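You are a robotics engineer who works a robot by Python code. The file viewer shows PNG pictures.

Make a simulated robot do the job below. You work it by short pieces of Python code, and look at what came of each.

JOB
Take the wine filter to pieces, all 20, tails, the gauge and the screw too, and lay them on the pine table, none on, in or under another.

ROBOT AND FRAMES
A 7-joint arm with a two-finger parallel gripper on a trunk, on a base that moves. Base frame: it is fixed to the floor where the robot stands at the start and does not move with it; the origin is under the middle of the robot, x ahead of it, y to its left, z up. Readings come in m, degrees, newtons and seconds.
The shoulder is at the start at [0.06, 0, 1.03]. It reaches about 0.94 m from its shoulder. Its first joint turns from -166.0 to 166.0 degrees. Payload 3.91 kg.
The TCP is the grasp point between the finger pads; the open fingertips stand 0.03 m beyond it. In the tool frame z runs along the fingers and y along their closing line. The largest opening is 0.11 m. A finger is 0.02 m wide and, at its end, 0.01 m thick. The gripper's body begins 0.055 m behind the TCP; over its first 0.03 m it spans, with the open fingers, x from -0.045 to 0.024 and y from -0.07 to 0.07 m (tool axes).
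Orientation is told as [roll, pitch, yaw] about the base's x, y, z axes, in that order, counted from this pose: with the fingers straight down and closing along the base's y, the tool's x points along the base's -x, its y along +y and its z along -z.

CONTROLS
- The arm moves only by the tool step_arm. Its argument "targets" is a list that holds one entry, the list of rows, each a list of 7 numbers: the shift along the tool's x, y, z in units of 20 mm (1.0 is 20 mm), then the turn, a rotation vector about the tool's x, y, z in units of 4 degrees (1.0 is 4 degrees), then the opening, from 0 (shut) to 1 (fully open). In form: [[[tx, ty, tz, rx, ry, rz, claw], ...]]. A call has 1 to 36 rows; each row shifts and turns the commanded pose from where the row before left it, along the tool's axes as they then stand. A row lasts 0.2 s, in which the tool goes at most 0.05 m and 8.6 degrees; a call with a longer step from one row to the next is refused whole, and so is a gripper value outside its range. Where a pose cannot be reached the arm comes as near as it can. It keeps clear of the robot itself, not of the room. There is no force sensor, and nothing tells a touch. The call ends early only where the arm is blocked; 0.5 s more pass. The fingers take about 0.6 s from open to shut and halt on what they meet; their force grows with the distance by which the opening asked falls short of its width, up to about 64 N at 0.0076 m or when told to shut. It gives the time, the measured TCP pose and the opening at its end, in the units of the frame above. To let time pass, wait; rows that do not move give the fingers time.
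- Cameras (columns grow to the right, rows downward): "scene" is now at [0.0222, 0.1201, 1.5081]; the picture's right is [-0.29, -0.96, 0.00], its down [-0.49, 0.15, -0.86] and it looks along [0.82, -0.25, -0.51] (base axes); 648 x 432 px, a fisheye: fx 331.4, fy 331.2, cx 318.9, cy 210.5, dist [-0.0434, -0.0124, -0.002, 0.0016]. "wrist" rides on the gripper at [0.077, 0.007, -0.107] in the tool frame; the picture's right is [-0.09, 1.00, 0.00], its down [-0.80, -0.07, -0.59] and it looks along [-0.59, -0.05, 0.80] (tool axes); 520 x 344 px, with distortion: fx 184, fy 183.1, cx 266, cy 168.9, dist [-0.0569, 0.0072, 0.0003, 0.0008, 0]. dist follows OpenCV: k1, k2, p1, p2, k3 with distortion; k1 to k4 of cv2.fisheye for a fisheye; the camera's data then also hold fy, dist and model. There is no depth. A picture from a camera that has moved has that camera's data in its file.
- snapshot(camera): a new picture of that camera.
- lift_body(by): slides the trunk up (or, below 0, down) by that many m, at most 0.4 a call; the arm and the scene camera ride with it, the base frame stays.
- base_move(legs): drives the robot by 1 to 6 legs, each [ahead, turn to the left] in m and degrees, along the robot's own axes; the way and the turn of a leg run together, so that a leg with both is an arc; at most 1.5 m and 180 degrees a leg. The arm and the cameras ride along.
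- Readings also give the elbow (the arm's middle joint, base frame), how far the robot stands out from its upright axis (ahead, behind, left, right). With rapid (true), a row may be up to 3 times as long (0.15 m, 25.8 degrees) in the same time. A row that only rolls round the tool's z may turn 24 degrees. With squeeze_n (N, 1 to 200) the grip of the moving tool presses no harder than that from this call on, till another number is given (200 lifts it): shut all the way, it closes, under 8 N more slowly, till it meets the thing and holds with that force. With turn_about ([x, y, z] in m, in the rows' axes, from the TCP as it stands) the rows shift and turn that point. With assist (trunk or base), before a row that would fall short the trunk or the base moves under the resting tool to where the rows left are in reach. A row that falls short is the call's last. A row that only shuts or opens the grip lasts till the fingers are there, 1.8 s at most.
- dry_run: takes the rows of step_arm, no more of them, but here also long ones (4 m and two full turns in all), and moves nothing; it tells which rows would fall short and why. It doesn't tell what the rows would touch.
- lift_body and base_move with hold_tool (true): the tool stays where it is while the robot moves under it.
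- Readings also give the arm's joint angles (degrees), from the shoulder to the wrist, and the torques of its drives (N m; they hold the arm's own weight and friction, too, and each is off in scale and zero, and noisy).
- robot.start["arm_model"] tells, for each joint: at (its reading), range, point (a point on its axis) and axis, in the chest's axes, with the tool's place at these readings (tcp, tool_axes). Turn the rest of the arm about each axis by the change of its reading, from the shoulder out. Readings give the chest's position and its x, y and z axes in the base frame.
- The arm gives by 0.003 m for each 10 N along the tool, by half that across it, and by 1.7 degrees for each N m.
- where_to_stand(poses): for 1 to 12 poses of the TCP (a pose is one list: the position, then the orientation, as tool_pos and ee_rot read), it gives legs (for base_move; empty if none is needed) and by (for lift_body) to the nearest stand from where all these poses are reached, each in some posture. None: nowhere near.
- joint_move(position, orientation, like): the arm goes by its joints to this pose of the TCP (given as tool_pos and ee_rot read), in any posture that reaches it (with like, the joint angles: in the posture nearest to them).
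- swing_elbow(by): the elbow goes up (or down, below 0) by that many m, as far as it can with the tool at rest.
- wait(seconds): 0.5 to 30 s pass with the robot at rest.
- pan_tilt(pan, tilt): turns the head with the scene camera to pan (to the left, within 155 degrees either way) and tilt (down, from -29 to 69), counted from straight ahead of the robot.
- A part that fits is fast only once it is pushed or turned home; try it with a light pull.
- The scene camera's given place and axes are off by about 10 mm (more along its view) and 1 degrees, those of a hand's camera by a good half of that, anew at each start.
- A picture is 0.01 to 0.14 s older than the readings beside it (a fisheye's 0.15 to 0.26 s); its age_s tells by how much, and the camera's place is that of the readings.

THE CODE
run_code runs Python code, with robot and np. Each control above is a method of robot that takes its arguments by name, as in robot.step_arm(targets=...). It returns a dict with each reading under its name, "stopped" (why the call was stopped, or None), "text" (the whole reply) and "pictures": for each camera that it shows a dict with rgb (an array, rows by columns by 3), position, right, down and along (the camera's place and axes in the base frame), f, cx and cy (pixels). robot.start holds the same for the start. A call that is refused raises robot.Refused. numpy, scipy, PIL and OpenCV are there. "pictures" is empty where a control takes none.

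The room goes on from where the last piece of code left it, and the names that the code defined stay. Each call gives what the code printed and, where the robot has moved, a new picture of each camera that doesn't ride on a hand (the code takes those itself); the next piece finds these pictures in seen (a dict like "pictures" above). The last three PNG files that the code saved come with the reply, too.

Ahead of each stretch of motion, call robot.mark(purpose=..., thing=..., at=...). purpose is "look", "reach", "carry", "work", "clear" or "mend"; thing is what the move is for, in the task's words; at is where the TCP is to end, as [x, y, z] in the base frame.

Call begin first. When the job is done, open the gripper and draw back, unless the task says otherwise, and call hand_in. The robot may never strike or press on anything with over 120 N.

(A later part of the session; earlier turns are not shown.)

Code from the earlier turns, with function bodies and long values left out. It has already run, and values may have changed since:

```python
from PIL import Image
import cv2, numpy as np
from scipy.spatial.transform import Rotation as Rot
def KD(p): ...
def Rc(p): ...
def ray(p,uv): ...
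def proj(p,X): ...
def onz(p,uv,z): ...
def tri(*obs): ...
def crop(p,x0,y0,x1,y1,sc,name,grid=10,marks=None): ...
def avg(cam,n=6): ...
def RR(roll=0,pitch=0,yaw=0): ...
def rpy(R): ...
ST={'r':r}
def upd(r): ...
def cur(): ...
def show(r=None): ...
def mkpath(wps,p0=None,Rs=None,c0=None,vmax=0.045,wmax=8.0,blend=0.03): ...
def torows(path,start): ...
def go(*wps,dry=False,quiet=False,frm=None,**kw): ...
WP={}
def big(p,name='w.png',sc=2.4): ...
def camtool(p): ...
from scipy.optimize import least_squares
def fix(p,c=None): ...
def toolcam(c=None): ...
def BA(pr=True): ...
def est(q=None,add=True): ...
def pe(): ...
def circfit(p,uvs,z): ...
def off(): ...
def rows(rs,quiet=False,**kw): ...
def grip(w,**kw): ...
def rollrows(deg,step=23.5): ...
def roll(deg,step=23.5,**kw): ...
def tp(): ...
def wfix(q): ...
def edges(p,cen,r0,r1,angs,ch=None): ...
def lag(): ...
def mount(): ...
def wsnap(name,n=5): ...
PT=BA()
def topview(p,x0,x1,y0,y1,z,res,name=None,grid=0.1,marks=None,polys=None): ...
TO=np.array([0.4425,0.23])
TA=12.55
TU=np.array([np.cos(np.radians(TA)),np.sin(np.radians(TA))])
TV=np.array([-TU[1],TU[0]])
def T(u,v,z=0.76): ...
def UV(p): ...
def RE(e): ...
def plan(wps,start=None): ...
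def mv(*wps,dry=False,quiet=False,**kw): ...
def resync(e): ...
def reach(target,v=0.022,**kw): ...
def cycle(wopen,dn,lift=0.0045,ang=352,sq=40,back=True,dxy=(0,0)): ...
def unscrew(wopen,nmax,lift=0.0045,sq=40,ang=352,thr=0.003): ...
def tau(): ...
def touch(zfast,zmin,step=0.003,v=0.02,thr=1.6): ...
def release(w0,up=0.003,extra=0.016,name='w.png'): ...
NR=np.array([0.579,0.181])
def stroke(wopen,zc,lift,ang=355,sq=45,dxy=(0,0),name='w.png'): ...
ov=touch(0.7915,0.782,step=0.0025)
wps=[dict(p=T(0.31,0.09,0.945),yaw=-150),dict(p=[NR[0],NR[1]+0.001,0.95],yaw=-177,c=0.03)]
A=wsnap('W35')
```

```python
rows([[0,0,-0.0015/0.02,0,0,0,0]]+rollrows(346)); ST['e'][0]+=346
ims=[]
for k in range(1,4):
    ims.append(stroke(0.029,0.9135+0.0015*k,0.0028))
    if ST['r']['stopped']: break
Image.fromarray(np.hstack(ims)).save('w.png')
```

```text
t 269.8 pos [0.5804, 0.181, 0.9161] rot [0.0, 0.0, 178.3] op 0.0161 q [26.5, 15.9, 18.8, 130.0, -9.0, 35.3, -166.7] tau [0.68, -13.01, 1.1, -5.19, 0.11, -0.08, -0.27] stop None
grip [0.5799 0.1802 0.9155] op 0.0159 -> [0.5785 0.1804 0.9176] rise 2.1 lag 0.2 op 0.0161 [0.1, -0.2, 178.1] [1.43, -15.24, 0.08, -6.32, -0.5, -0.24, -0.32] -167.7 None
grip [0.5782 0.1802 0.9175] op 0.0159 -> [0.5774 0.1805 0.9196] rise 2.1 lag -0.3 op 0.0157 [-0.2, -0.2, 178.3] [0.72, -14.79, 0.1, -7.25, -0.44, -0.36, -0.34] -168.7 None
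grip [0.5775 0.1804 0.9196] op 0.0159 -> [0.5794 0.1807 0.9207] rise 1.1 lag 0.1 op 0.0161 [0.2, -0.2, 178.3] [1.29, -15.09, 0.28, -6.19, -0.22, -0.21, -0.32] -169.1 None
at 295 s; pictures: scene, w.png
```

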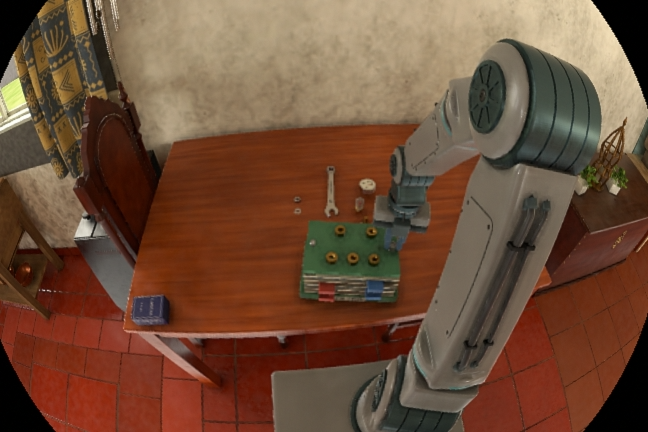

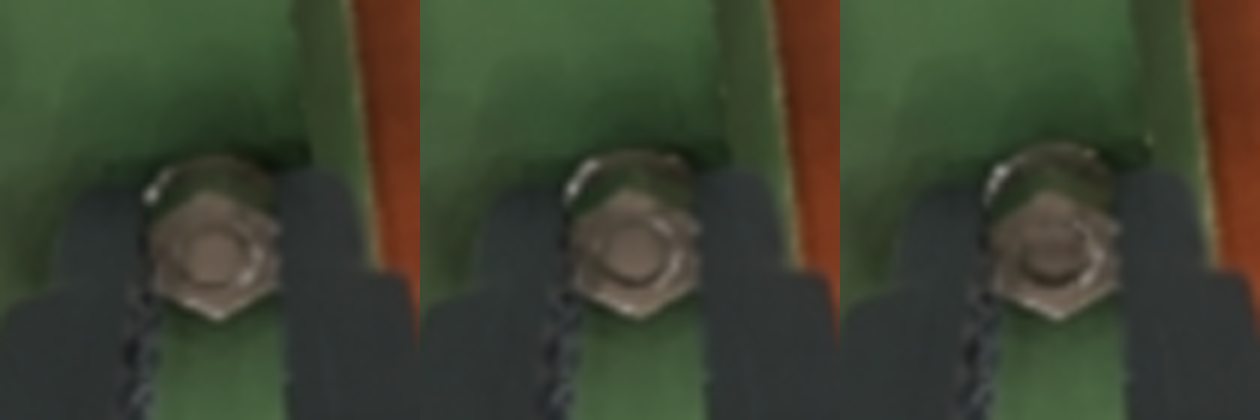

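```python
ims=[]
for zc in (0.9194,0.9209):
    ims.append(stroke(0.029,zc,0.0048))
    if lag()<0.0 and tau()[1]>-14.3: print('free?'); break
Image.fromarray(np.hstack(ims)).save('w.png')
```

```text
grip [0.5795 0.1804 0.9205] op 0.0160 -> [0.5785 0.1804 0.9211] rise 0.6 lag 3.1 op 0.0160 [-0.2, 0.0, 178.0] [1.54, -16.9, -0.23, -7.9, -0.52, -0.05, -0.3] -170.2 None
grip [0.579  0.1814 0.9213] op 0.0160 -> [0.5785 0.1806 0.9262] rise 4.9 lag -0.5 op 0.0160 [0.2, -0.3, 178.1] [0.42, -14.27, 0.93, -5.68, -0.04, -0.07, -0.23] -171.4 None
free?
at 313 s; pictures: scene, w.png
```

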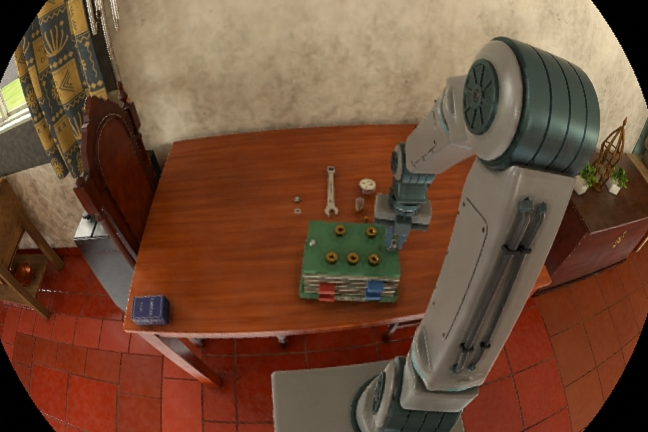

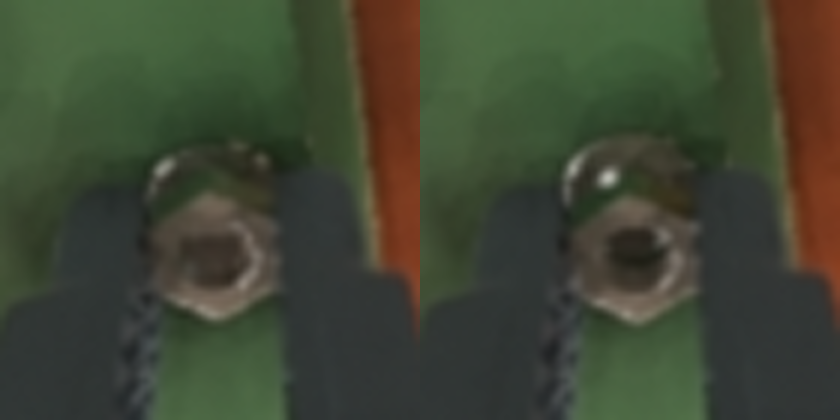

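```python
robot.mark(purpose='carry',thing='right nut',at=list(T(0.41,0.085,0.79)))
mv(dict(d=[0,0,0.008],v=0.005),dict(d=[0,0,0.022],v=0.022),quiet=True)
assert ST['r']['opening']>0.012 and abs(lag())<0.003
mv(dict(p=T(0.34,0.06,0.955),yaw=125),dict(p=T(0.41,0.085,0.87),yaw=105),dict(p=T(0.41,0.085,0.81),yaw=100))
ov=touch(0.7915,0.782,step=0.0025); print(ov)
robot.mark(purpose='clear',thing='right nut',at=list(T(0.41,0.085,0.83)))
mv(dict(d=[0,0,0.0015],c=0.022,n=2),dict(d=[0,0,0.004],c=0.032,n=1),quiet=True)
A=wsnap('W36'); crop(A,190,40,340,200,5,'w0.png')
mv(dict(d=[0,0,0.04],v=0.04),quiet=True)
robot.mark(purpose='reach',thing='right washer',at=[*NR,0.9124])
mv(dict(p=T(0.31,0.05,0.945),yaw=95),dict(p=[NR[0],NR[1]+0.001,0.945],yaw=85,c=0.034),dict(p=[NR[0],NR[1]+0.001,0.917],v=0.016))
A=wsnap('W37'); crop(A,190,70,340,200,6,'w.png',marks=proj(A,np.array([[NR[0]+0.0105*np.cos(a),NR[1]+0.0105*np.sin(a),0.8844] for a in np.radians(np.arange(3,360,30))])))
```

```text
t 317.3 pos [0.8245, 0.3987, 0.8111] rot [0.0, 0.1, 100.1] op 0.016 q [-9.4, 60.1, -1.4, 65.1, 1.4, 54.9, -79.6] tau [0.2, -27.5, 0.33, -6.58, 0.03, -0.22, -0.29] stop None
   cmd [0.8242 0.4021 0.81  ] err mm [ 0.3 -3.4  1.1]
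z 0.7925 lag -1.0 [  0.17 -27.97   0.03  -6.41  -0.02  -0.22  -0.33]
z 0.7911 lag -2.1 [  0.38 -25.93   0.41  -6.44   0.03  -0.29  -0.32]
0.0010999999999998789
t 323.1 pos [0.5786, 0.1794, 0.9195] rot [0.0, -0.3, 85.3] op 0.034 q [1.8, 14.8, -9.1, 130.1, 4.5, 35.4, -87.0] tau [-0.28, -14.28, -0.17, -5.21, -0.04, -0.07, -0.24] stop None
   cmd [0.579 0.182 0.917] err mm [-0.4 -2.6  2.5]
at 323 s; pictures: scene, w0.png, w.png
```

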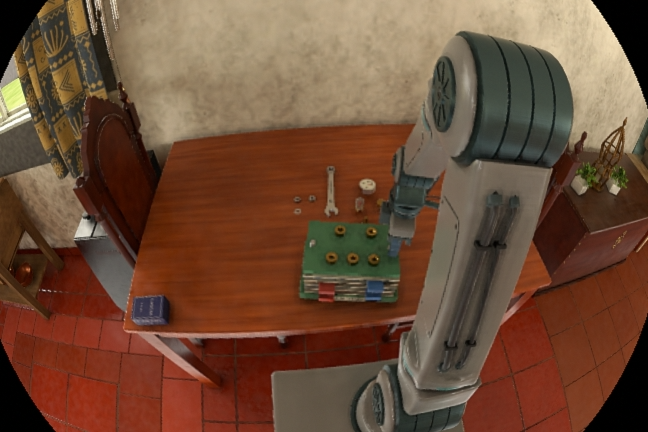

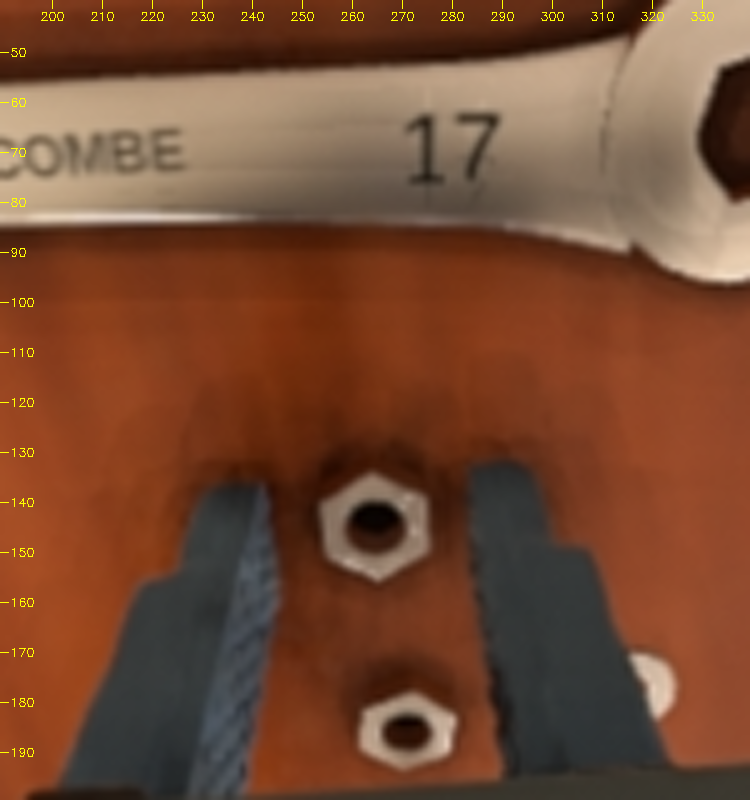

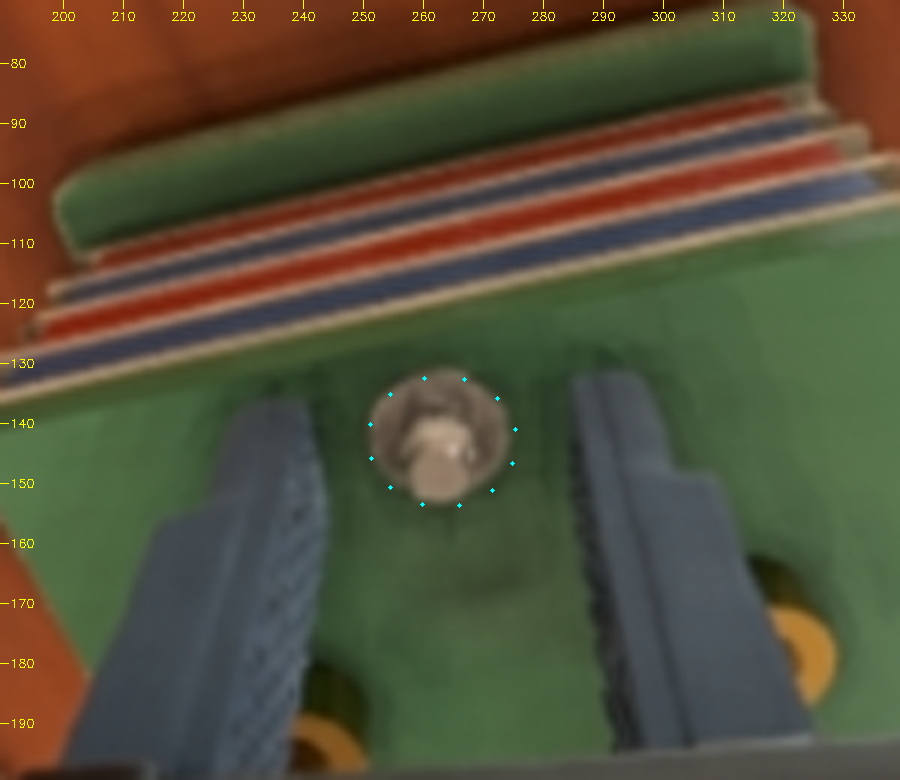

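```python
mv(dict(d=[0.0005,0.0,-0.0068],v=0.004))
grip(0,squeeze_n=20)
robot.mark(purpose='carry',thing='right washer',at=list(T(0.365,0.085,0.79)))
mv(dict(d=[0,0,0.018],v=0.006),dict(d=[0,0,0.018],v=0.018))
A=wsnap('W38'); crop(A,190,70,340,200,6,'w.png')
```

```text
t 323.8 pos [0.5778, 0.1789, 0.9116] rot [0.1, -0.3, 85.2] op 0.034 q [2.0, 15.8, -8.9, 130.4, 4.8, 34.1, -87.2] tau [-0.29, -14.36, -0.15, -4.8, -0.05, -0.17, -0.25] stop None
   cmd [0.5795 0.182  0.9102] err mm [-1.7 -3.1  1.4]
t 325.4 pos [0.578, 0.1792, 0.9117] rot [0.0, -0.3, 84.9] op 0.0181 q [1.9, 15.8, -9.0, 130.4, 4.7, 34.1, -86.7] tau [-0.13, -14.04, -0.02, -4.84, 0.03, -0.11, -0.26] stop None
t 326.7 pos [0.5784, 0.1806, 0.9472] rot [0.0, -0.3, 84.9] op 0.0181 q [1.4, 11.3, -9.4, 128.6, 3.2, 40.3, -85.3] tau [-0.27, -13.37, 0.33, -5.75, -0.05, -0.03, -0.25] stop None
   cmd [0.5795 0.182  0.9462] err mm [-1.1 -1.4  1. ]
at 327 s; pictures: scene, w.png
```

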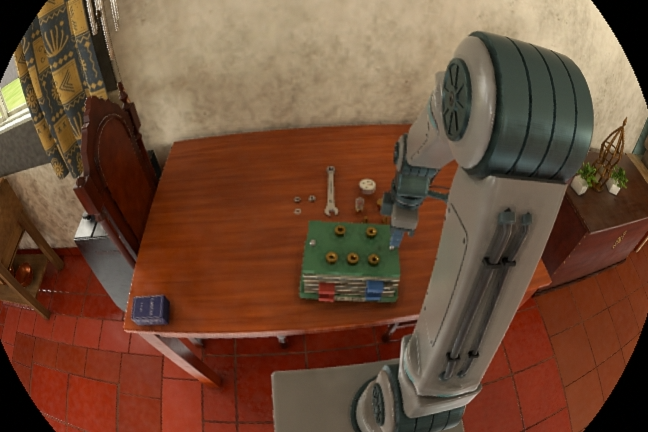

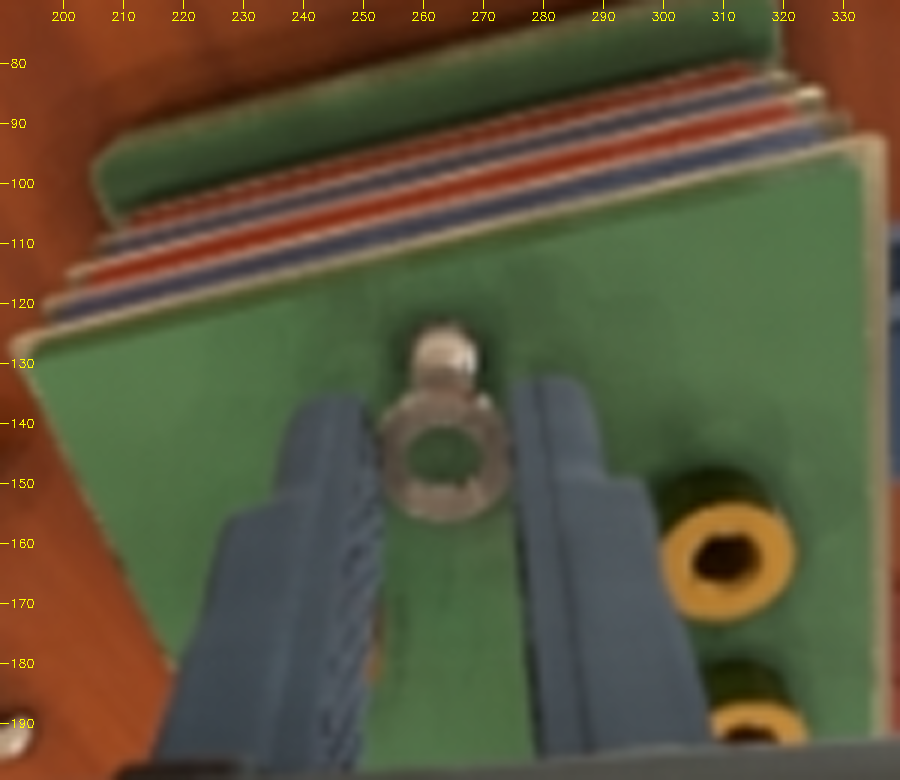

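```python
mv(dict(p=T(0.31,0.05,0.94),yaw=92),dict(p=T(0.365,0.085,0.88),yaw=98),dict(p=T(0.365,0.085,0.81),yaw=100),quiet=True)
ov=touch(0.7905,0.782,step=0.0025); print(ov)
robot.mark(purpose='clear',thing='right washer',at=list(T(0.365,0.085,0.83)))
mv(dict(d=[0,0,0.0015],c=0.025,n=2),dict(d=[0,0,0.004],c=0.032,n=1),quiet=True)
A=wsnap('W39'); crop(A,190,40,340,200,5,'w0.png')
mv(dict(d=[0,0,0.04],v=0.04),quiet=True)
GS=np.array([0.5351,0.2689])
robot.mark(purpose='reach',thing='head plate',at=[*GS,0.914])
mv(dict(p=T(0.32,0.075,0.95),yaw=97),dict(p=[GS[0],GS[1]+0.001,0.955],yaw=93,c=0.042))
A=wsnap('W40'); crop(A,130,0,400,205,4.5,'w.png',marks=proj(A,np.array([[GS[0]+0.012*np.cos(a),GS[1]+0.012*np.sin(a),0.8955] for a in np.radians(np.arange(3,360,30))])))
```

```text
z 0.7924 lag -1.9 [  0.14 -25.43   0.25  -6.44   0.05  -0.17  -0.27]
z 0.7894 lag -1.4 [  0.26 -24.78   0.37  -5.45  -0.04  -0.31  -0.27]
z 0.7893 lag -3.8 [ -0.32 -21.45   0.01  -4.96  -0.02  -0.32  -0.25]
0.0018999999999996797
t 334.7 pos [0.5344, 0.2671, 0.955] rot [-0.2, -0.3, 93.1] op 0.0417 q [-9.0, 6.6, -3.7, 133.0, 0.9, 40.0, -75.9] tau [-0.12, -11.76, 0.28, -5.64, -0.05, -0.03, -0.23] stop None
   cmd [0.5351 0.2699 0.955 ] err mm [-0.7 -2.8  0. ]
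at 335 s; pictures: scene, w0.png, w.png
```

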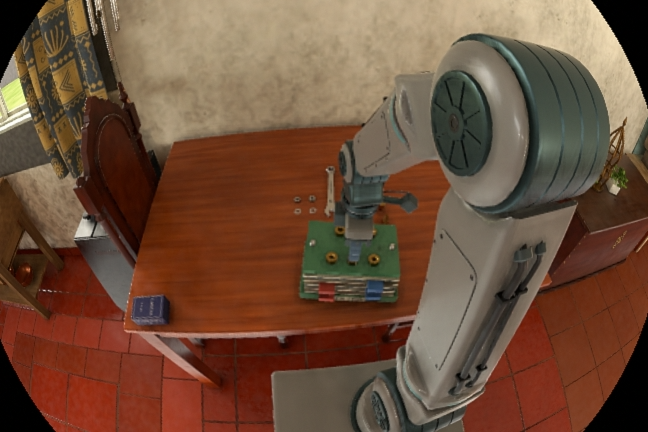

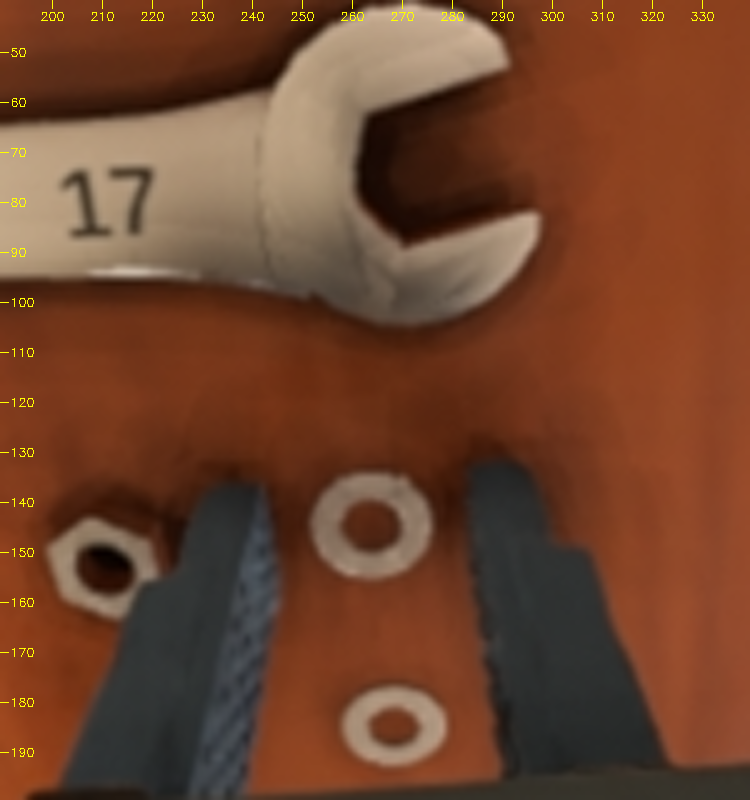

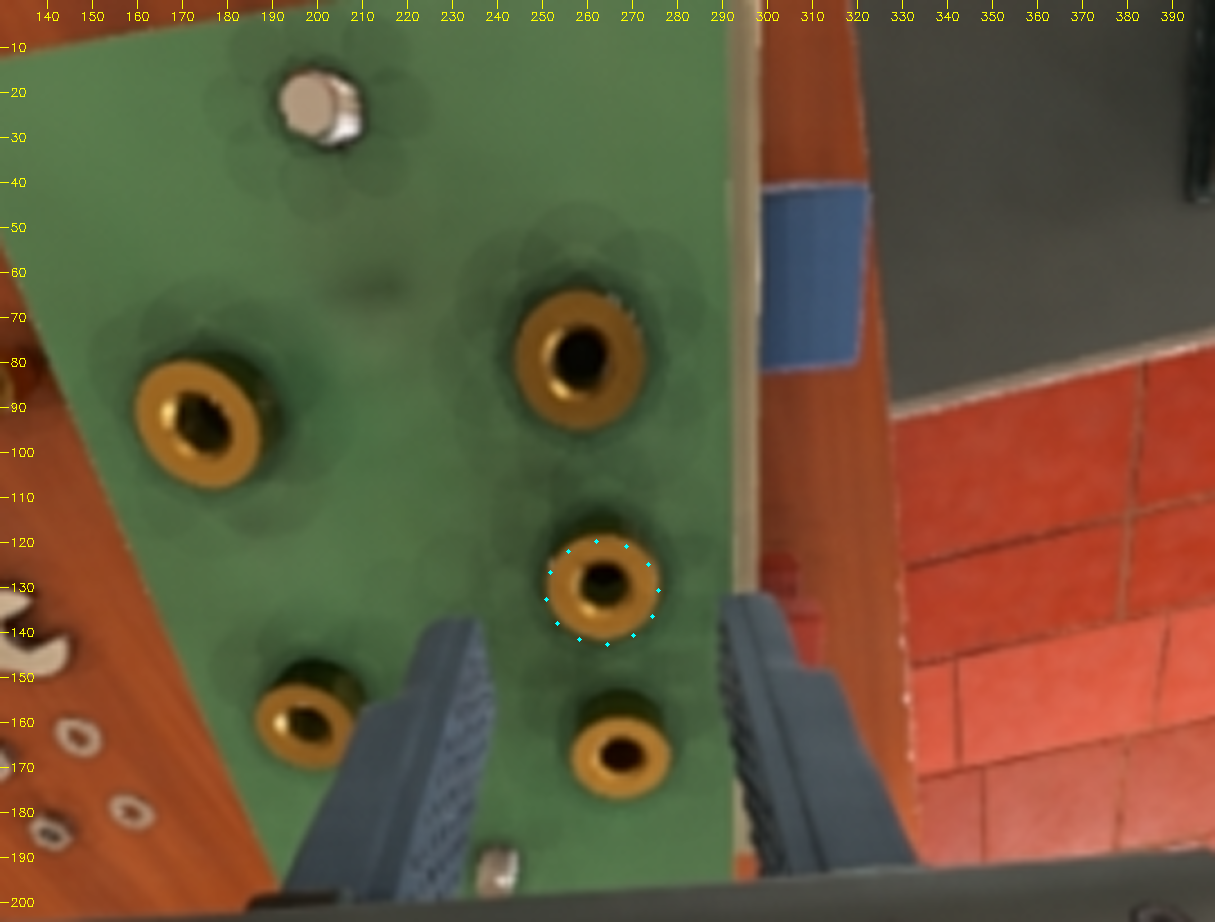

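```python
mv(dict(p=[GS[0]+0.0004,GS[1]+0.0014,0.9122],v=0.016))
grip(0,squeeze_n=200)
B=wsnap('W41')
robot.mark(purpose='carry',thing='head plate',at=list(T(0.435,-0.265,0.80)))
mv(dict(d=[0,0,0.009],v=0.003))
A=wsnap('W42'); crop(B,130,0,400,205,3.5,'w0.png'); crop(A,130,0,400,205,3.5,'w.png')
```

```text
t 335.7 pos [0.5347, 0.268, 0.9136] rot [-0.1, -0.1, 93.2] op 0.0417 q [-8.6, 12.3, -3.3, 135.2, 1.6, 32.4, -76.5] tau [0.27, -12.51, 0.3, -4.79, 0.1, -0.21, -0.32] stop None
   cmd [0.5355 0.2703 0.9122] err mm [-0.8 -2.3  1.4]
t 336.2 pos [0.5347, 0.268, 0.9133] rot [0.0, -0.1, 93.2] op 0.0237 q [-8.6, 12.4, -3.3, 135.1, 1.6, 32.4, -76.5] tau [0.25, -13.18, 0.25, -5.2, 0.1, -0.33, -0.34] stop None
t 337.4 pos [0.5349, 0.268, 0.9214] rot [0.5, -0.1, 93.1] op 0.0239 q [-8.5, 11.3, -3.3, 134.5, 1.6, 34.7, -76.5] tau [-0.3, -15.19, 0.29, -6.89, -0.08, -0.28, -0.25] stop None
   cmd [0.5355 0.2703 0.9212] err mm [-0.6 -2.3  0.2]
at 337 s; pictures: scene, w0.png, w.png
```

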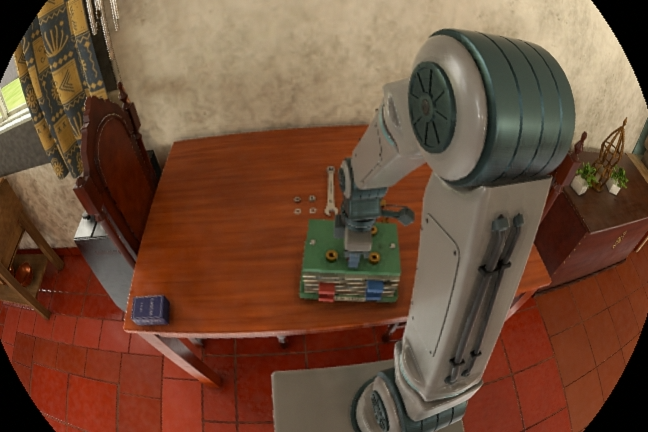

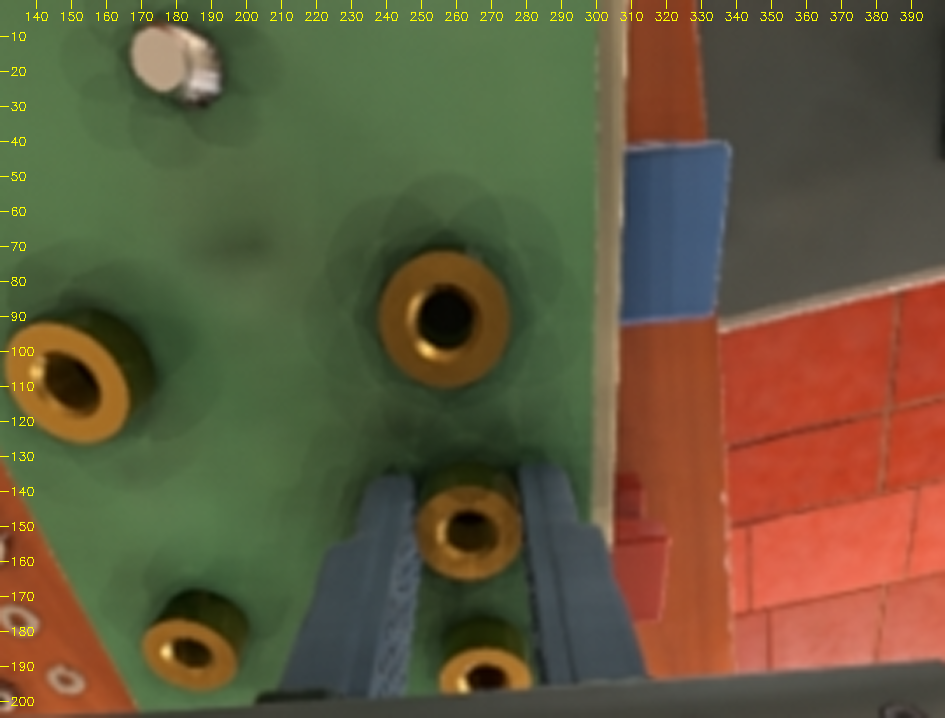

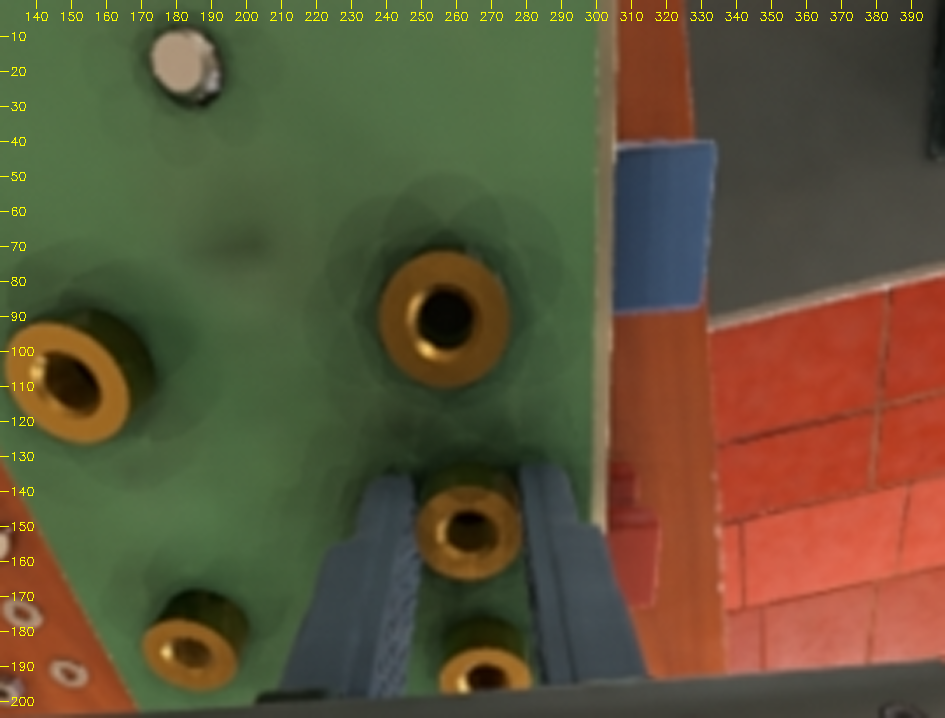

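```python
mv(dict(d=[0,0,0.02],v=0.006),dict(d=[0,0,0.02],v=0.015))
assert abs(lag())<0.004
wps=[dict(p=T(0.26,-0.20,0.955),yaw=98,v=0.035),dict(p=T(0.42,-0.265,0.89),yaw=102.5,v=0.035),dict(p=T(0.432,-0.27,0.83),v=0.025)]
mv(*wps,dry=True)
mv(*wps)
A=wsnap('W43'); big(A)
```

```text
t 338.9 pos [0.5351, 0.269, 0.9635] rot [0.0, 0.0, 93.0] op 0.0239 q [-8.7, 5.9, -3.3, 132.4, 0.8, 41.7, -75.7] tau [0.29, -14.05, 0.27, -7.9, 0.03, -0.43, -0.34] stop None
   cmd [0.5355 0.2703 0.9612] err mm [-0.4 -1.3  2.3]
17 every row is in reach
t 342.7 pos [0.9212, 0.0565, 0.8309] rot [0.1, -0.2, 102.6] op 0.0239 q [18.7, 71.5, -7.9, 37.4, 8.1, 71.6, -113.7] tau [-0.12, -34.97, -0.34, -9.72, 0.23, -0.44, -0.33] stop None
   cmd [0.9228 0.0603 0.83  ] err mm [-1.6 -3.8  0.9]
at 343 s; pictures: scene, w.png
```

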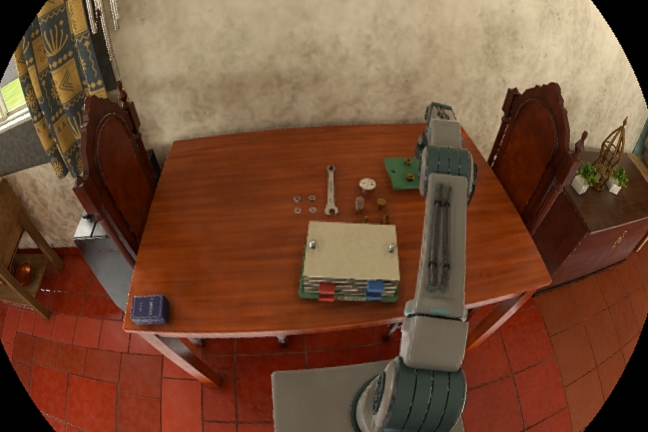

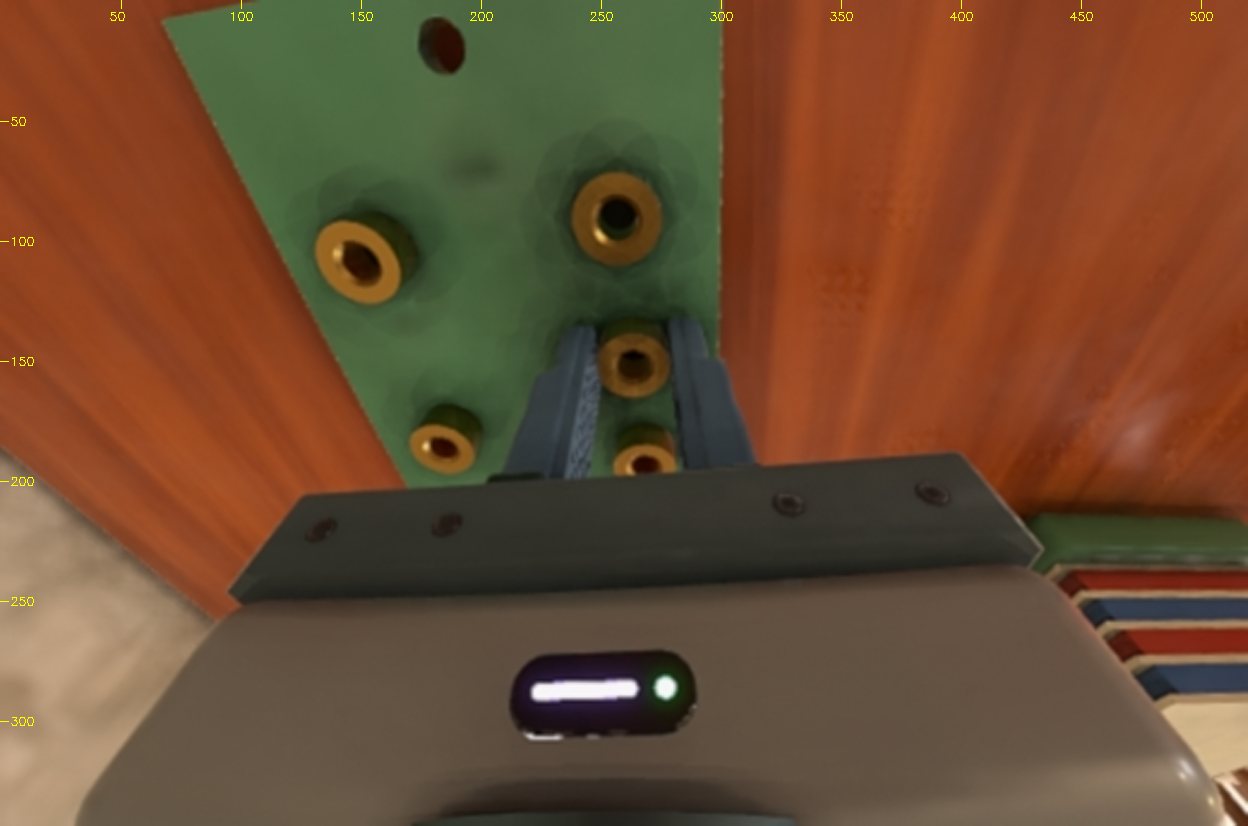

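```python
ov=touch(0.803,0.788,step=0.003,v=0.014,thr=3.5); print(ov)
```

```text
z 0.8049 lag -1.9 [ -0.5  -34.51  -0.6   -9.1    0.05  -0.57  -0.23]
z 0.8049 lag -4.9 [ -0.13 -30.86  -0.48  -8.17   0.03   0.    -0.19]
0.0029999999999998916
at 344 s; pictures: scene
```

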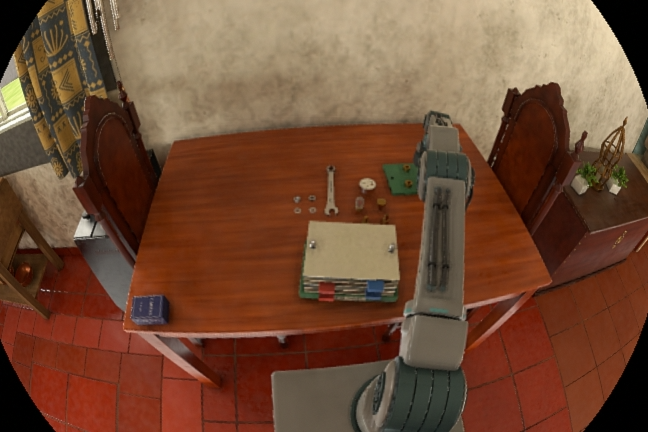

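```python
robot.mark(purpose='clear',thing='head plate',at=list(T(0.42,-0.265,0.86)))
mv(dict(d=[0,0,0.002],c=0.03,n=2),dict(d=[0,0,0.004],c=0.04,n=1),dict(p=T(0.42,-0.265,0.86),v=0.04))
FO=np.array([0.5742,0.2703]); FA=3.07
def Fw(x,y,z):
    c,s_=np.cos(np.radians(FA)),np.sin(np.radians(FA)); return np.array([FO[0]+c*x-s_*y,FO[1]+s_*x+c*y,z])
def Ff(P):
    P=np.array(P); c,s_=np.cos(np.radians(FA)),np.sin(np.radians(FA)); d=P[...,:2]-FO; return np.stack([c*d[...,0]+s_*d[...,1],-s_*d[...,0]+c*d[...,1],P[...,2]],-1)
def onplane(p,uv,axis,val):
    d=ray(p,uv); o=Ff(p['position']); d=Ff(np.array(p['position'])+d)-o
    t=(val-o[axis])/d[...,axis]; return o+d*(t[...,None] if d.ndim>1 else t)
def faceview(p,axis,val,r0,r1,z0,z1,res):
    """rectified view of the plane axis=val in the filter frame"""
    rs=np.arange(r0,r1,res); zs=np.arange(z1,z0,-res); Z,Rr=np.meshgrid(zs,rs,indexing='ij')
    X,Y=(np.full_like(Z,val),Rr) if axis==0 else (Rr,np.full_like(Z,val))
    P=Fw(X.ravel(),Y.ravel(),Z.ravel()).T; uv=proj(p,P).reshape(*Z.shape,2).astype(np.float32)
    im=cv2.remap(np.ascontiguousarray(p['rgb']),uv[...,0],uv[...,1],cv2.INTER_CUBIC)
    for z in np.arange(np.ceil(z0*100),z1*100)/100:
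        v=int((z1-z)/res); cv2.line(im,(0,v),(10,v),(255,255,0),1); cv2.putText(im,'%.2f'%z,(12,v+4),0,.35,(255,255,0),1)
    for r_ in np.arange(np.ceil(r0*100),r1*100)/100:
        u=int((r_-r0)/res); cv2.line(im,(u,0),(u,10),(255,255,0),1); cv2.putText(im,'%d'%round(r_*1000),(u-10,22),0,.35,(255,255,0),1)
    return im
print(Ff(np.array([PT[k] for k in ('hNL','hFL','hFR')])))
a=faceview(fix(WP['W31']),1,0.104,-0.11,0.09,0.755,0.895,0.00025); b=faceview(fix(WP['W37']),1,-0.104,-0.11,0.09,0.755,0.895,0.00025)
Image.fromarray(np.hstack([a,b])).save('a.png')
c=faceview(fix(WP['W43']),1,-0.104,-0.11,0.09,0.755,0.895,0.00025); d=faceview(fix(WP['W1']),0,-0.077,-0.125,0.125,0.755,0.895,0.00025)
Image.fromarray(np.hstack([c,d])).save('b.png')
```

```text
t 345.5 pos [0.9086, 0.0605, 0.861] rot [-0.1, -0.1, 102.4] op 0.0402 q [18.3, 65.5, -7.4, 44.9, 7.3, 69.8, -113.8] tau [0.66, -28.99, -0.36, -7.64, -0.01, -0.03, -0.3] stop None
   cmd [0.91   0.0626 0.86  ] err mm [-1.4 -2.1  1. ]
[[-0.0683  0.1048  0.8803]
 [ 0.0696  0.1049  0.8781]
 [ 0.0696 -0.1034  0.8808]]
at 345 s; pictures: scene, a.png, b.png
```

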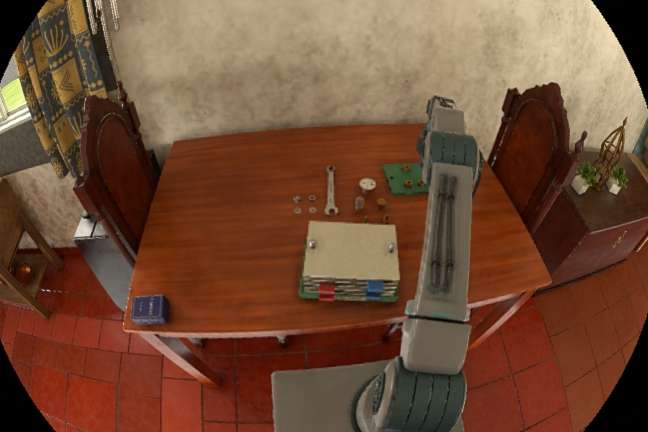

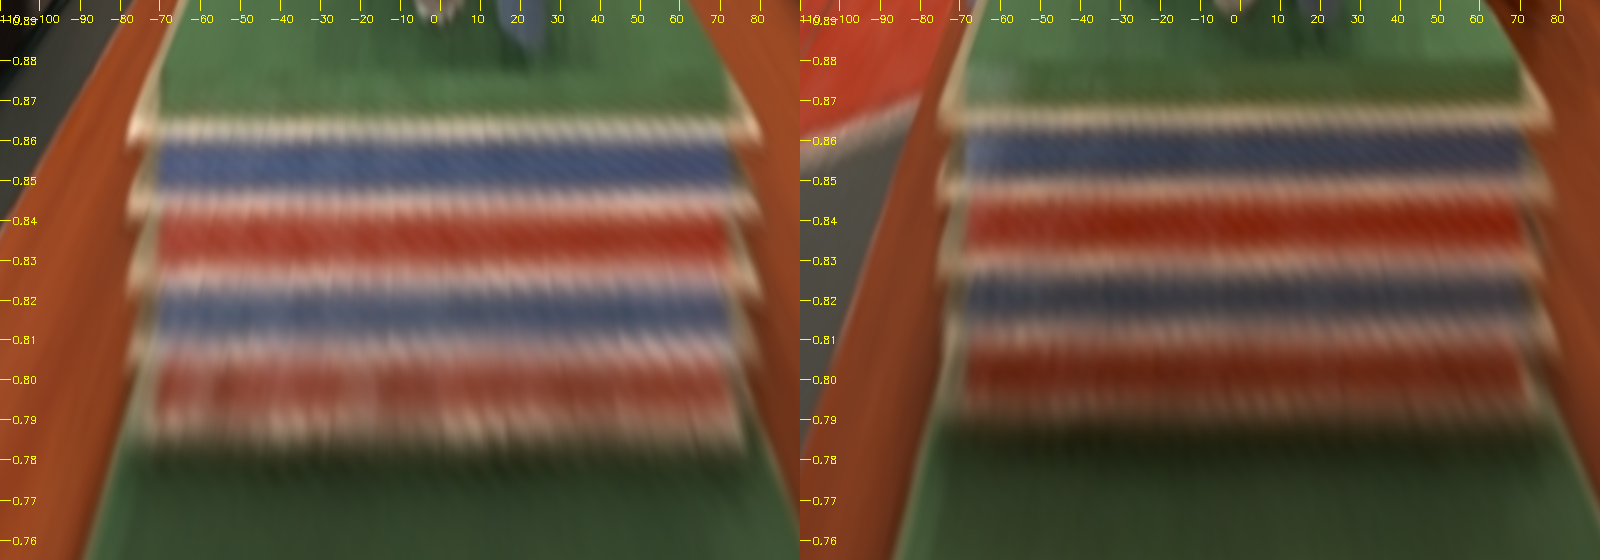

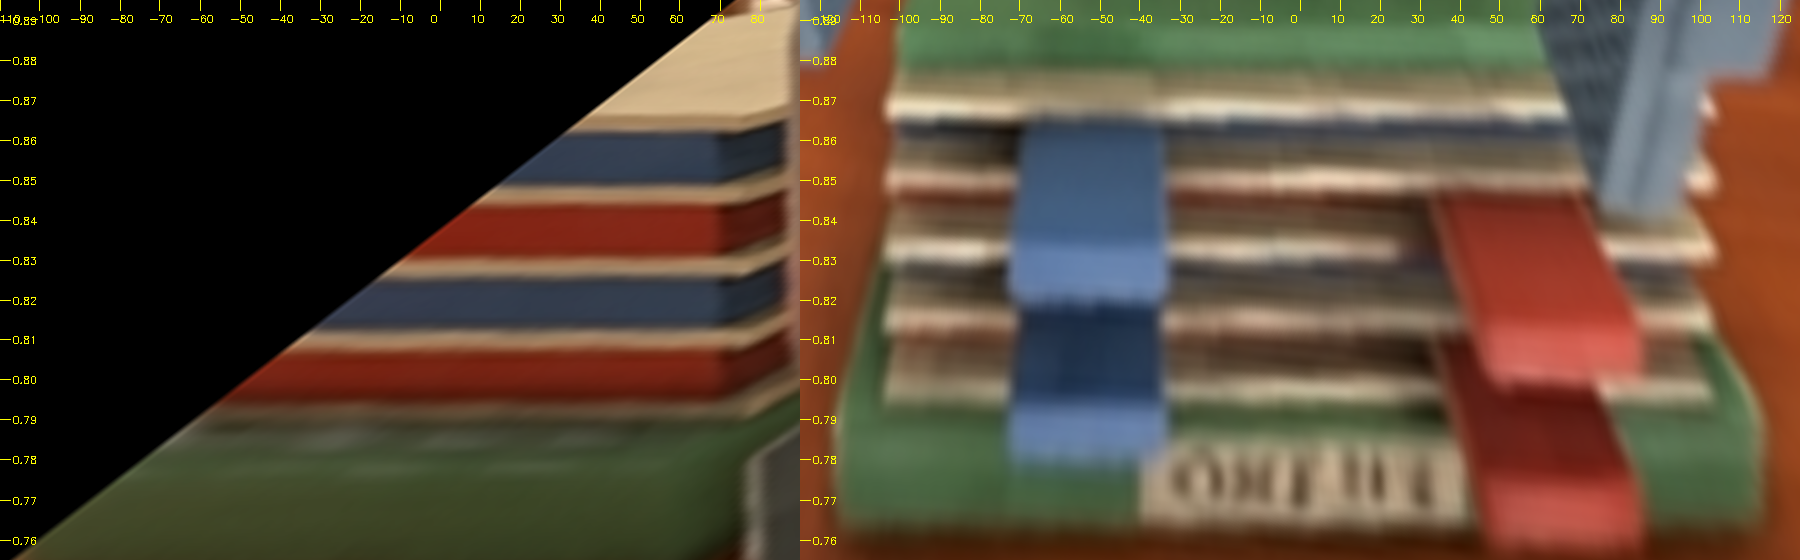

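```python
S8=avg('scene'); WP['S8']=S8
def tableview(p,name,z=0.76,polys=None,res=0.0012,u0=-0.1,u1=0.9,v0=-0.75,v1=0.75):
    us=np.arange(u1,u0,-res); vs=np.arange(v1,v0,-res); U,V=np.meshgrid(us,vs,indexing='ij')
    P=np.c_[TO+U.reshape(-1,1)*TU+V.reshape(-1,1)*TV,np.full(U.size,z)]
    uv=proj(p,P).reshape(*U.shape,2).astype(np.float32)
    Pc=(P-np.array(p['position']))@Rc(p); uv[(Pc[:,2]<0.45*np.linalg.norm(Pc,axis=1)*(1 if p['model']=='radial' else 0.3)).reshape(U.shape)]=-10
    im=cv2.remap(np.ascontiguousarray(p['rgb']),uv[...,0],uv[...,1],cv2.INTER_CUBIC)
    px=lambda u,v:(int(round((v1-v)/res)),int(round((u1-u)/res)))
    for u in np.arange(np.ceil(u0*10),u1*10)/10:
        cv2.putText(im,'%.1f'%u,(2,px(u,0)[1]+4),0,.4,(255,255,0),1)
        for v in np.arange(np.ceil(v0*10),v1*10)/10: cv2.circle(im,px(u,v),1,(255,255,0),-1)
    for v in np.arange(np.ceil(v0*10),v1*10)/10: cv2.putText(im,'%.1f'%v,(px(0,v)[0]-12,14),0,.4,(255,255,0),1)
    for Q in polys or []: cv2.polylines(im,[np.array([px(*q[:2]) for q in Q],np.int32)],True,(0,255,255),1)
    Image.fromarray(im).save(name)
tableview(fix(S8),'t.png',polys=[[(0,-.61),(0,.61),(.8,.61),(.8,-.61)],[UV(Fw(x,y,0)) for x,y in ((-.082,-.116),(-.082,.116),(.082,.116),(.082,-.116))]])
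AM=robot.start['arm_model']; AX=np.array(AM['axis']); AP=np.array(AM['point']); Q0=np.array(AM['at']); QR=np.array(AM['range'])
def fk(q,chest=None,CR=None):
    R=np.eye(3); t=np.zeros(3); pts=[]
    for i in range(7):
        pts.append(R@AP[i]+t); Ri=Rot.from_rotvec(AX[i]/np.linalg.norm(AX[i])*np.radians(q[i]-Q0[i])).as_matrix()
        t=t+R@(AP[i]-Ri@AP[i]); R=R@Ri
    if chest is None: chest=np.array(ST['r']['chest position']); CR=np.array(ST['r']['chest axes']).T
    return chest+CR@(R@np.array(AM['tcp'])+t),CR@R@np.array(AM['tool_axes']).T,chest+np.array(pts)@CR.T
print(fk(ST['r']['joint angles'])[0],tp())
tc=toolcam()
for z in (-0.055,):
    print(onz(tc,[(96,247),(125,206),(400,188),(434,229),(263,197)],z))
```

```text
[0.9094 0.0608 0.8607] [0.9086 0.0605 0.861 ]
[[-0.0059 -0.0876 -0.055 ]
 [ 0.023  -0.053  -0.055 ]
 [ 0.0233  0.0541 -0.055 ]
 [-0.0049  0.0799 -0.055 ]
 [ 0.0236  0.0034 -0.055 ]]
at 345 s; pictures: t.png
```

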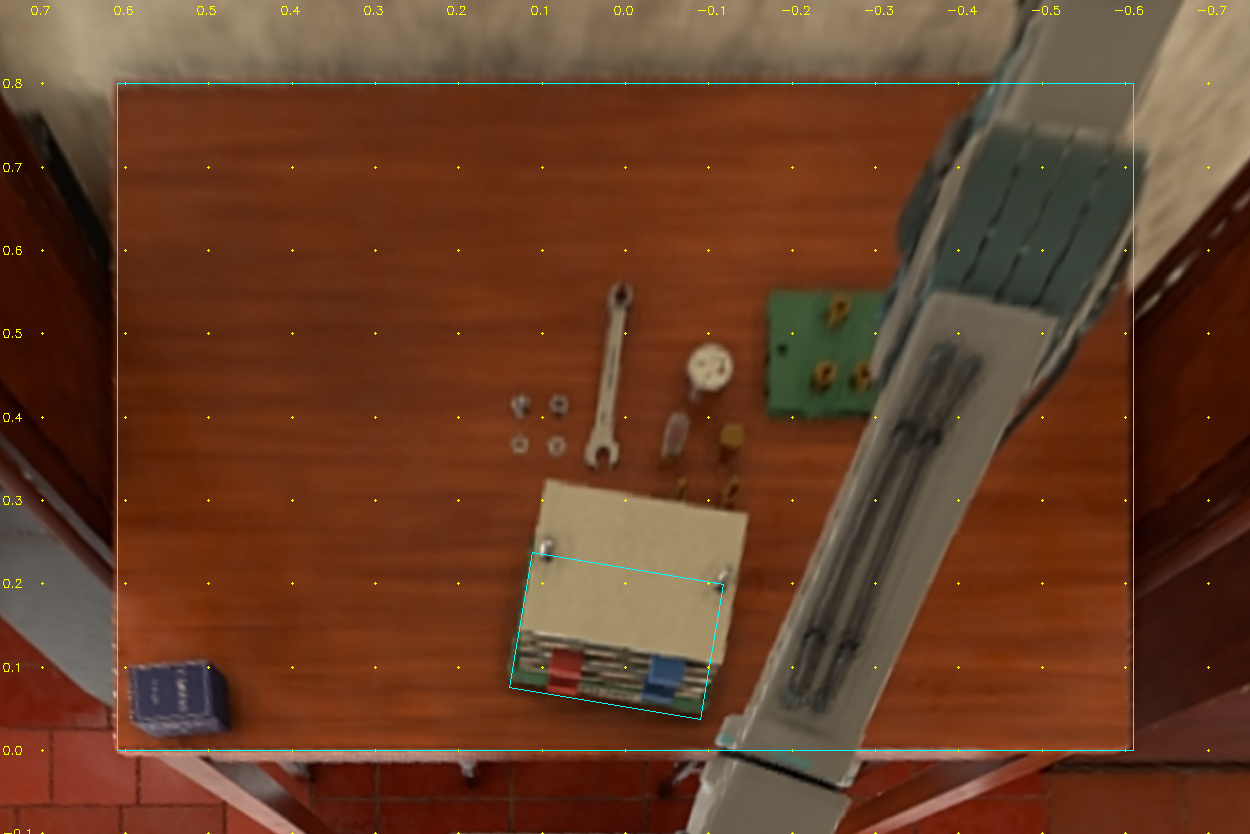

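```python
def ik(p,R,chest,CR,q0,w=0.002):
    def f(q):
        t,Q,_=fk(q,chest,CR); return np.r_[(t-p)*100,Rot.from_matrix(Q.T@R).as_rotvec()*20,w*(q-q0)*0.3]
    s=least_squares(f,np.clip(q0,QR[:,0]+4,QR[:,1]-4),bounds=(QR[:,0]+3,QR[:,1]-3))
    return s.x,np.linalg.norm(s.fun[:6])
def zaxis(e): return RE(e)[:,2]
def stand(u,v=-0.0186,z=1.029):
    return np.r_[T(u,v)[:2],z],Rot.from_euler('z',TA,degrees=True).as_matrix()
e_s=[FA,-90,-90]
for ub in (-0.43,-0.47,-0.51):
    ch,CR=stand(ub); print('base u',ub)
    for nm,p,e in [('S1',Fw(-0.1005,0,0.8664),e_s),('S5',Fw(-0.1005,0,0.7944),e_s),('up',Fw(-0.1005,0,0.93),e_s),
                   ('L2p',T(0.32,0.49,0.768)-0.03*zaxis([TA,-52,-90]),[TA,-52,-90]),('L3',T(0.385,0.265,0.768)-0.03*zaxis([TA,-52,-90]),[TA,-52,-90]),
                   ('R2o',T(0.215,-0.485,0.768)-0.03*zaxis([TA,-52,-90]),[TA,-52,-90]),('L1s',T(0.03,0.265,0.80)-0.03*zaxis([TA,-72,-90]),[TA,-72,-90]),
                   ('PL1p',T(0.135,0.44,0.79),[TA,0,0]),('PL2',T(0.205,0.215,0.79),[TA,0,0])]:
        q,err=ik(p,RE(e),ch,CR,np.array([0,65,0,110,0,-80 if e[1]<-40 else 40,-90 if e[2] else 0.]))
        print('  ',nm,q.round(0),round(err,2),'elbow',UV(fk(q,ch,CR)[2][3]).round(2),fk(q,ch,CR)[2][3][2].round(2))
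```

```text
base u -0.43
   S1 [-69.  77. -38. 144.  53. -78. -41.] 1.94 elbow [-0.21  0.32] 1.09
   S5 [ -29.   72.   -6.  140.   40. -112.  -66.] 0.0 elbow [-0.04  0.16] 1.11
   up [-79.  75. -51. 144.  53. -63. -43.] 4.6 elbow [-0.27  0.34] 1.11
   L2p [ -39.   81.   18.   41.   90.  -42. -169.] 1.55 elbow [-0.08  0.23] 1.05
   L3 [ -12.   71.   28.   68.   65.  -36. -160.] 0.0 elbow [-0.01  0.07] 1.12
   R2o [ 26.  73. -41.  75. -64. -61. -28.] 0.0 elbow [-0.05 -0.2 ] 1.11
   L1s [ -29.   60.   30.  132.   48.  -97. -102.] 0.0 elbow [-0.08  0.16] 1.19
   PL1p [-43.  67.  -1.  55.   1.  59.  42.] 0.0 elbow [-0.1   0.23] 1.15
   PL2 [-23.  57.  -1.  76.   1.  47.  21.] 0.0 elbow [-0.06  0.11] 1.21
base u -0.47
   S1 [  -7.   57.   10.  143.   23. -111.  -90.] 0.0 elbow [-0.07  0.03] 1.21
   S5 [ -17.   69.    1.  135.   29. -112.  -79.] 0.0 elbow [-0.06  0.09] 1.13
   up [-63.  60. -44. 144.  40. -76. -53.] 1.87 elbow [-0.23  0.27] 1.19
   L2p [ -38.   84.   15.   35.   90.  -37. -169.] 3.34 elbow [-0.12  0.23] 1.03
   L3 [ -22.   74.    6.   55.   90.  -22. -169.] 0.1 elbow [-0.06  0.13] 1.1
   R2o [ 25.  76. -43.  67. -64. -58. -21.] 0.0 elbow [-0.08 -0.2 ] 1.09
   L1s [ -27.   59.   28.  128.   45.  -91. -105.] 0.0 elbow [-0.11  0.15] 1.2
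   PL1p [-40.  74.  -1.  39.   1.  67.  40.] 0.0 elbow [-0.12  0.22] 1.1
   PL2 [-21.  62.  -1.  64.   1.  54.  20.] 0.0 elbow [-0.08  0.11] 1.17
base u -0.51
   S1 [  -7.   55.    9.  137.   22. -104.  -92.] 0.0 elbow [-0.12  0.03] 1.21
   S5 [  -6.   68.    9.  130.   20. -109.  -92.] 0.0 elbow [-0.09  0.02] 1.14
   up [ -8.  43.   8. 142.  23. -96. -93.] 0.0 elbow [-0.17  0.02] 1.28
   L2p [ -37.   87.   13.   30.   90.  -32. -169.] 5.37 elbow [-0.15  0.22] 1.01
   L3 [ -22.   79.    4.   46.   90.  -19. -169.] 1.86 elbow [-0.1   0.13] 1.07
   R2o [ 25.  81. -45.  56. -65. -56. -13.] 0.0 elbow [-0.12 -0.2 ] 1.07
   L1s [ -25.   59.   25.  123.   42.  -85. -107.] 0.0 elbow [-0.15  0.14] 1.2
   PL1p [-37.  87.   8.  12.  -8.  80.  39.] 0.72 elbow [-0.15  0.22] 1.01
   PL2 [-20.  69.  -0.  49.   0.  62.  19.] 0.0 elbow [-0.1   0.11] 1.13
at 345 s; pictures: none, as the robot has not moved
```

```python
robot.mark(purpose='reach',thing='first sheet',at=list(Fw(-0.1005,0,0.8664)))
r=upd(robot.base_move(legs=[[-0.23,0]])); show(r); print(UV(r['robot x, y, heading']),r['robot x, y, heading'],UV(tp()))
e=rpy(cur()[1]); resync([e[2]-90,0,-90]); ST['cmd']=cur()
wps=[dict(p=T(0.07,-0.20,0.90),e=[8,-45,-90],c=0.025),dict(p=Fw(-0.145,-0.05,0.878),e=[FA,-82,-90],c=0.016),dict(p=Fw(-0.130,0,0.8664),e=[FA,-90,-90],c=0.012)]
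mv(*wps,dry=True)
```

```text
t 347.4 pos [0.6851, 0.0106, 0.8606] rot [-0.1, -0.2, 102.4] op 0.0402 q [18.2, 65.6, -7.4, 44.7, 7.3, 70.0, -113.7] tau [0.16, -28.97, -0.47, -7.48, 0.03, -0.12, -0.27] stop None
[-0.5279 -0.0144] [-0.0696, 0.1012, 12.7] [ 0.1891 -0.2669]
13 every row is in reach
at 347 s; pictures: scene
```

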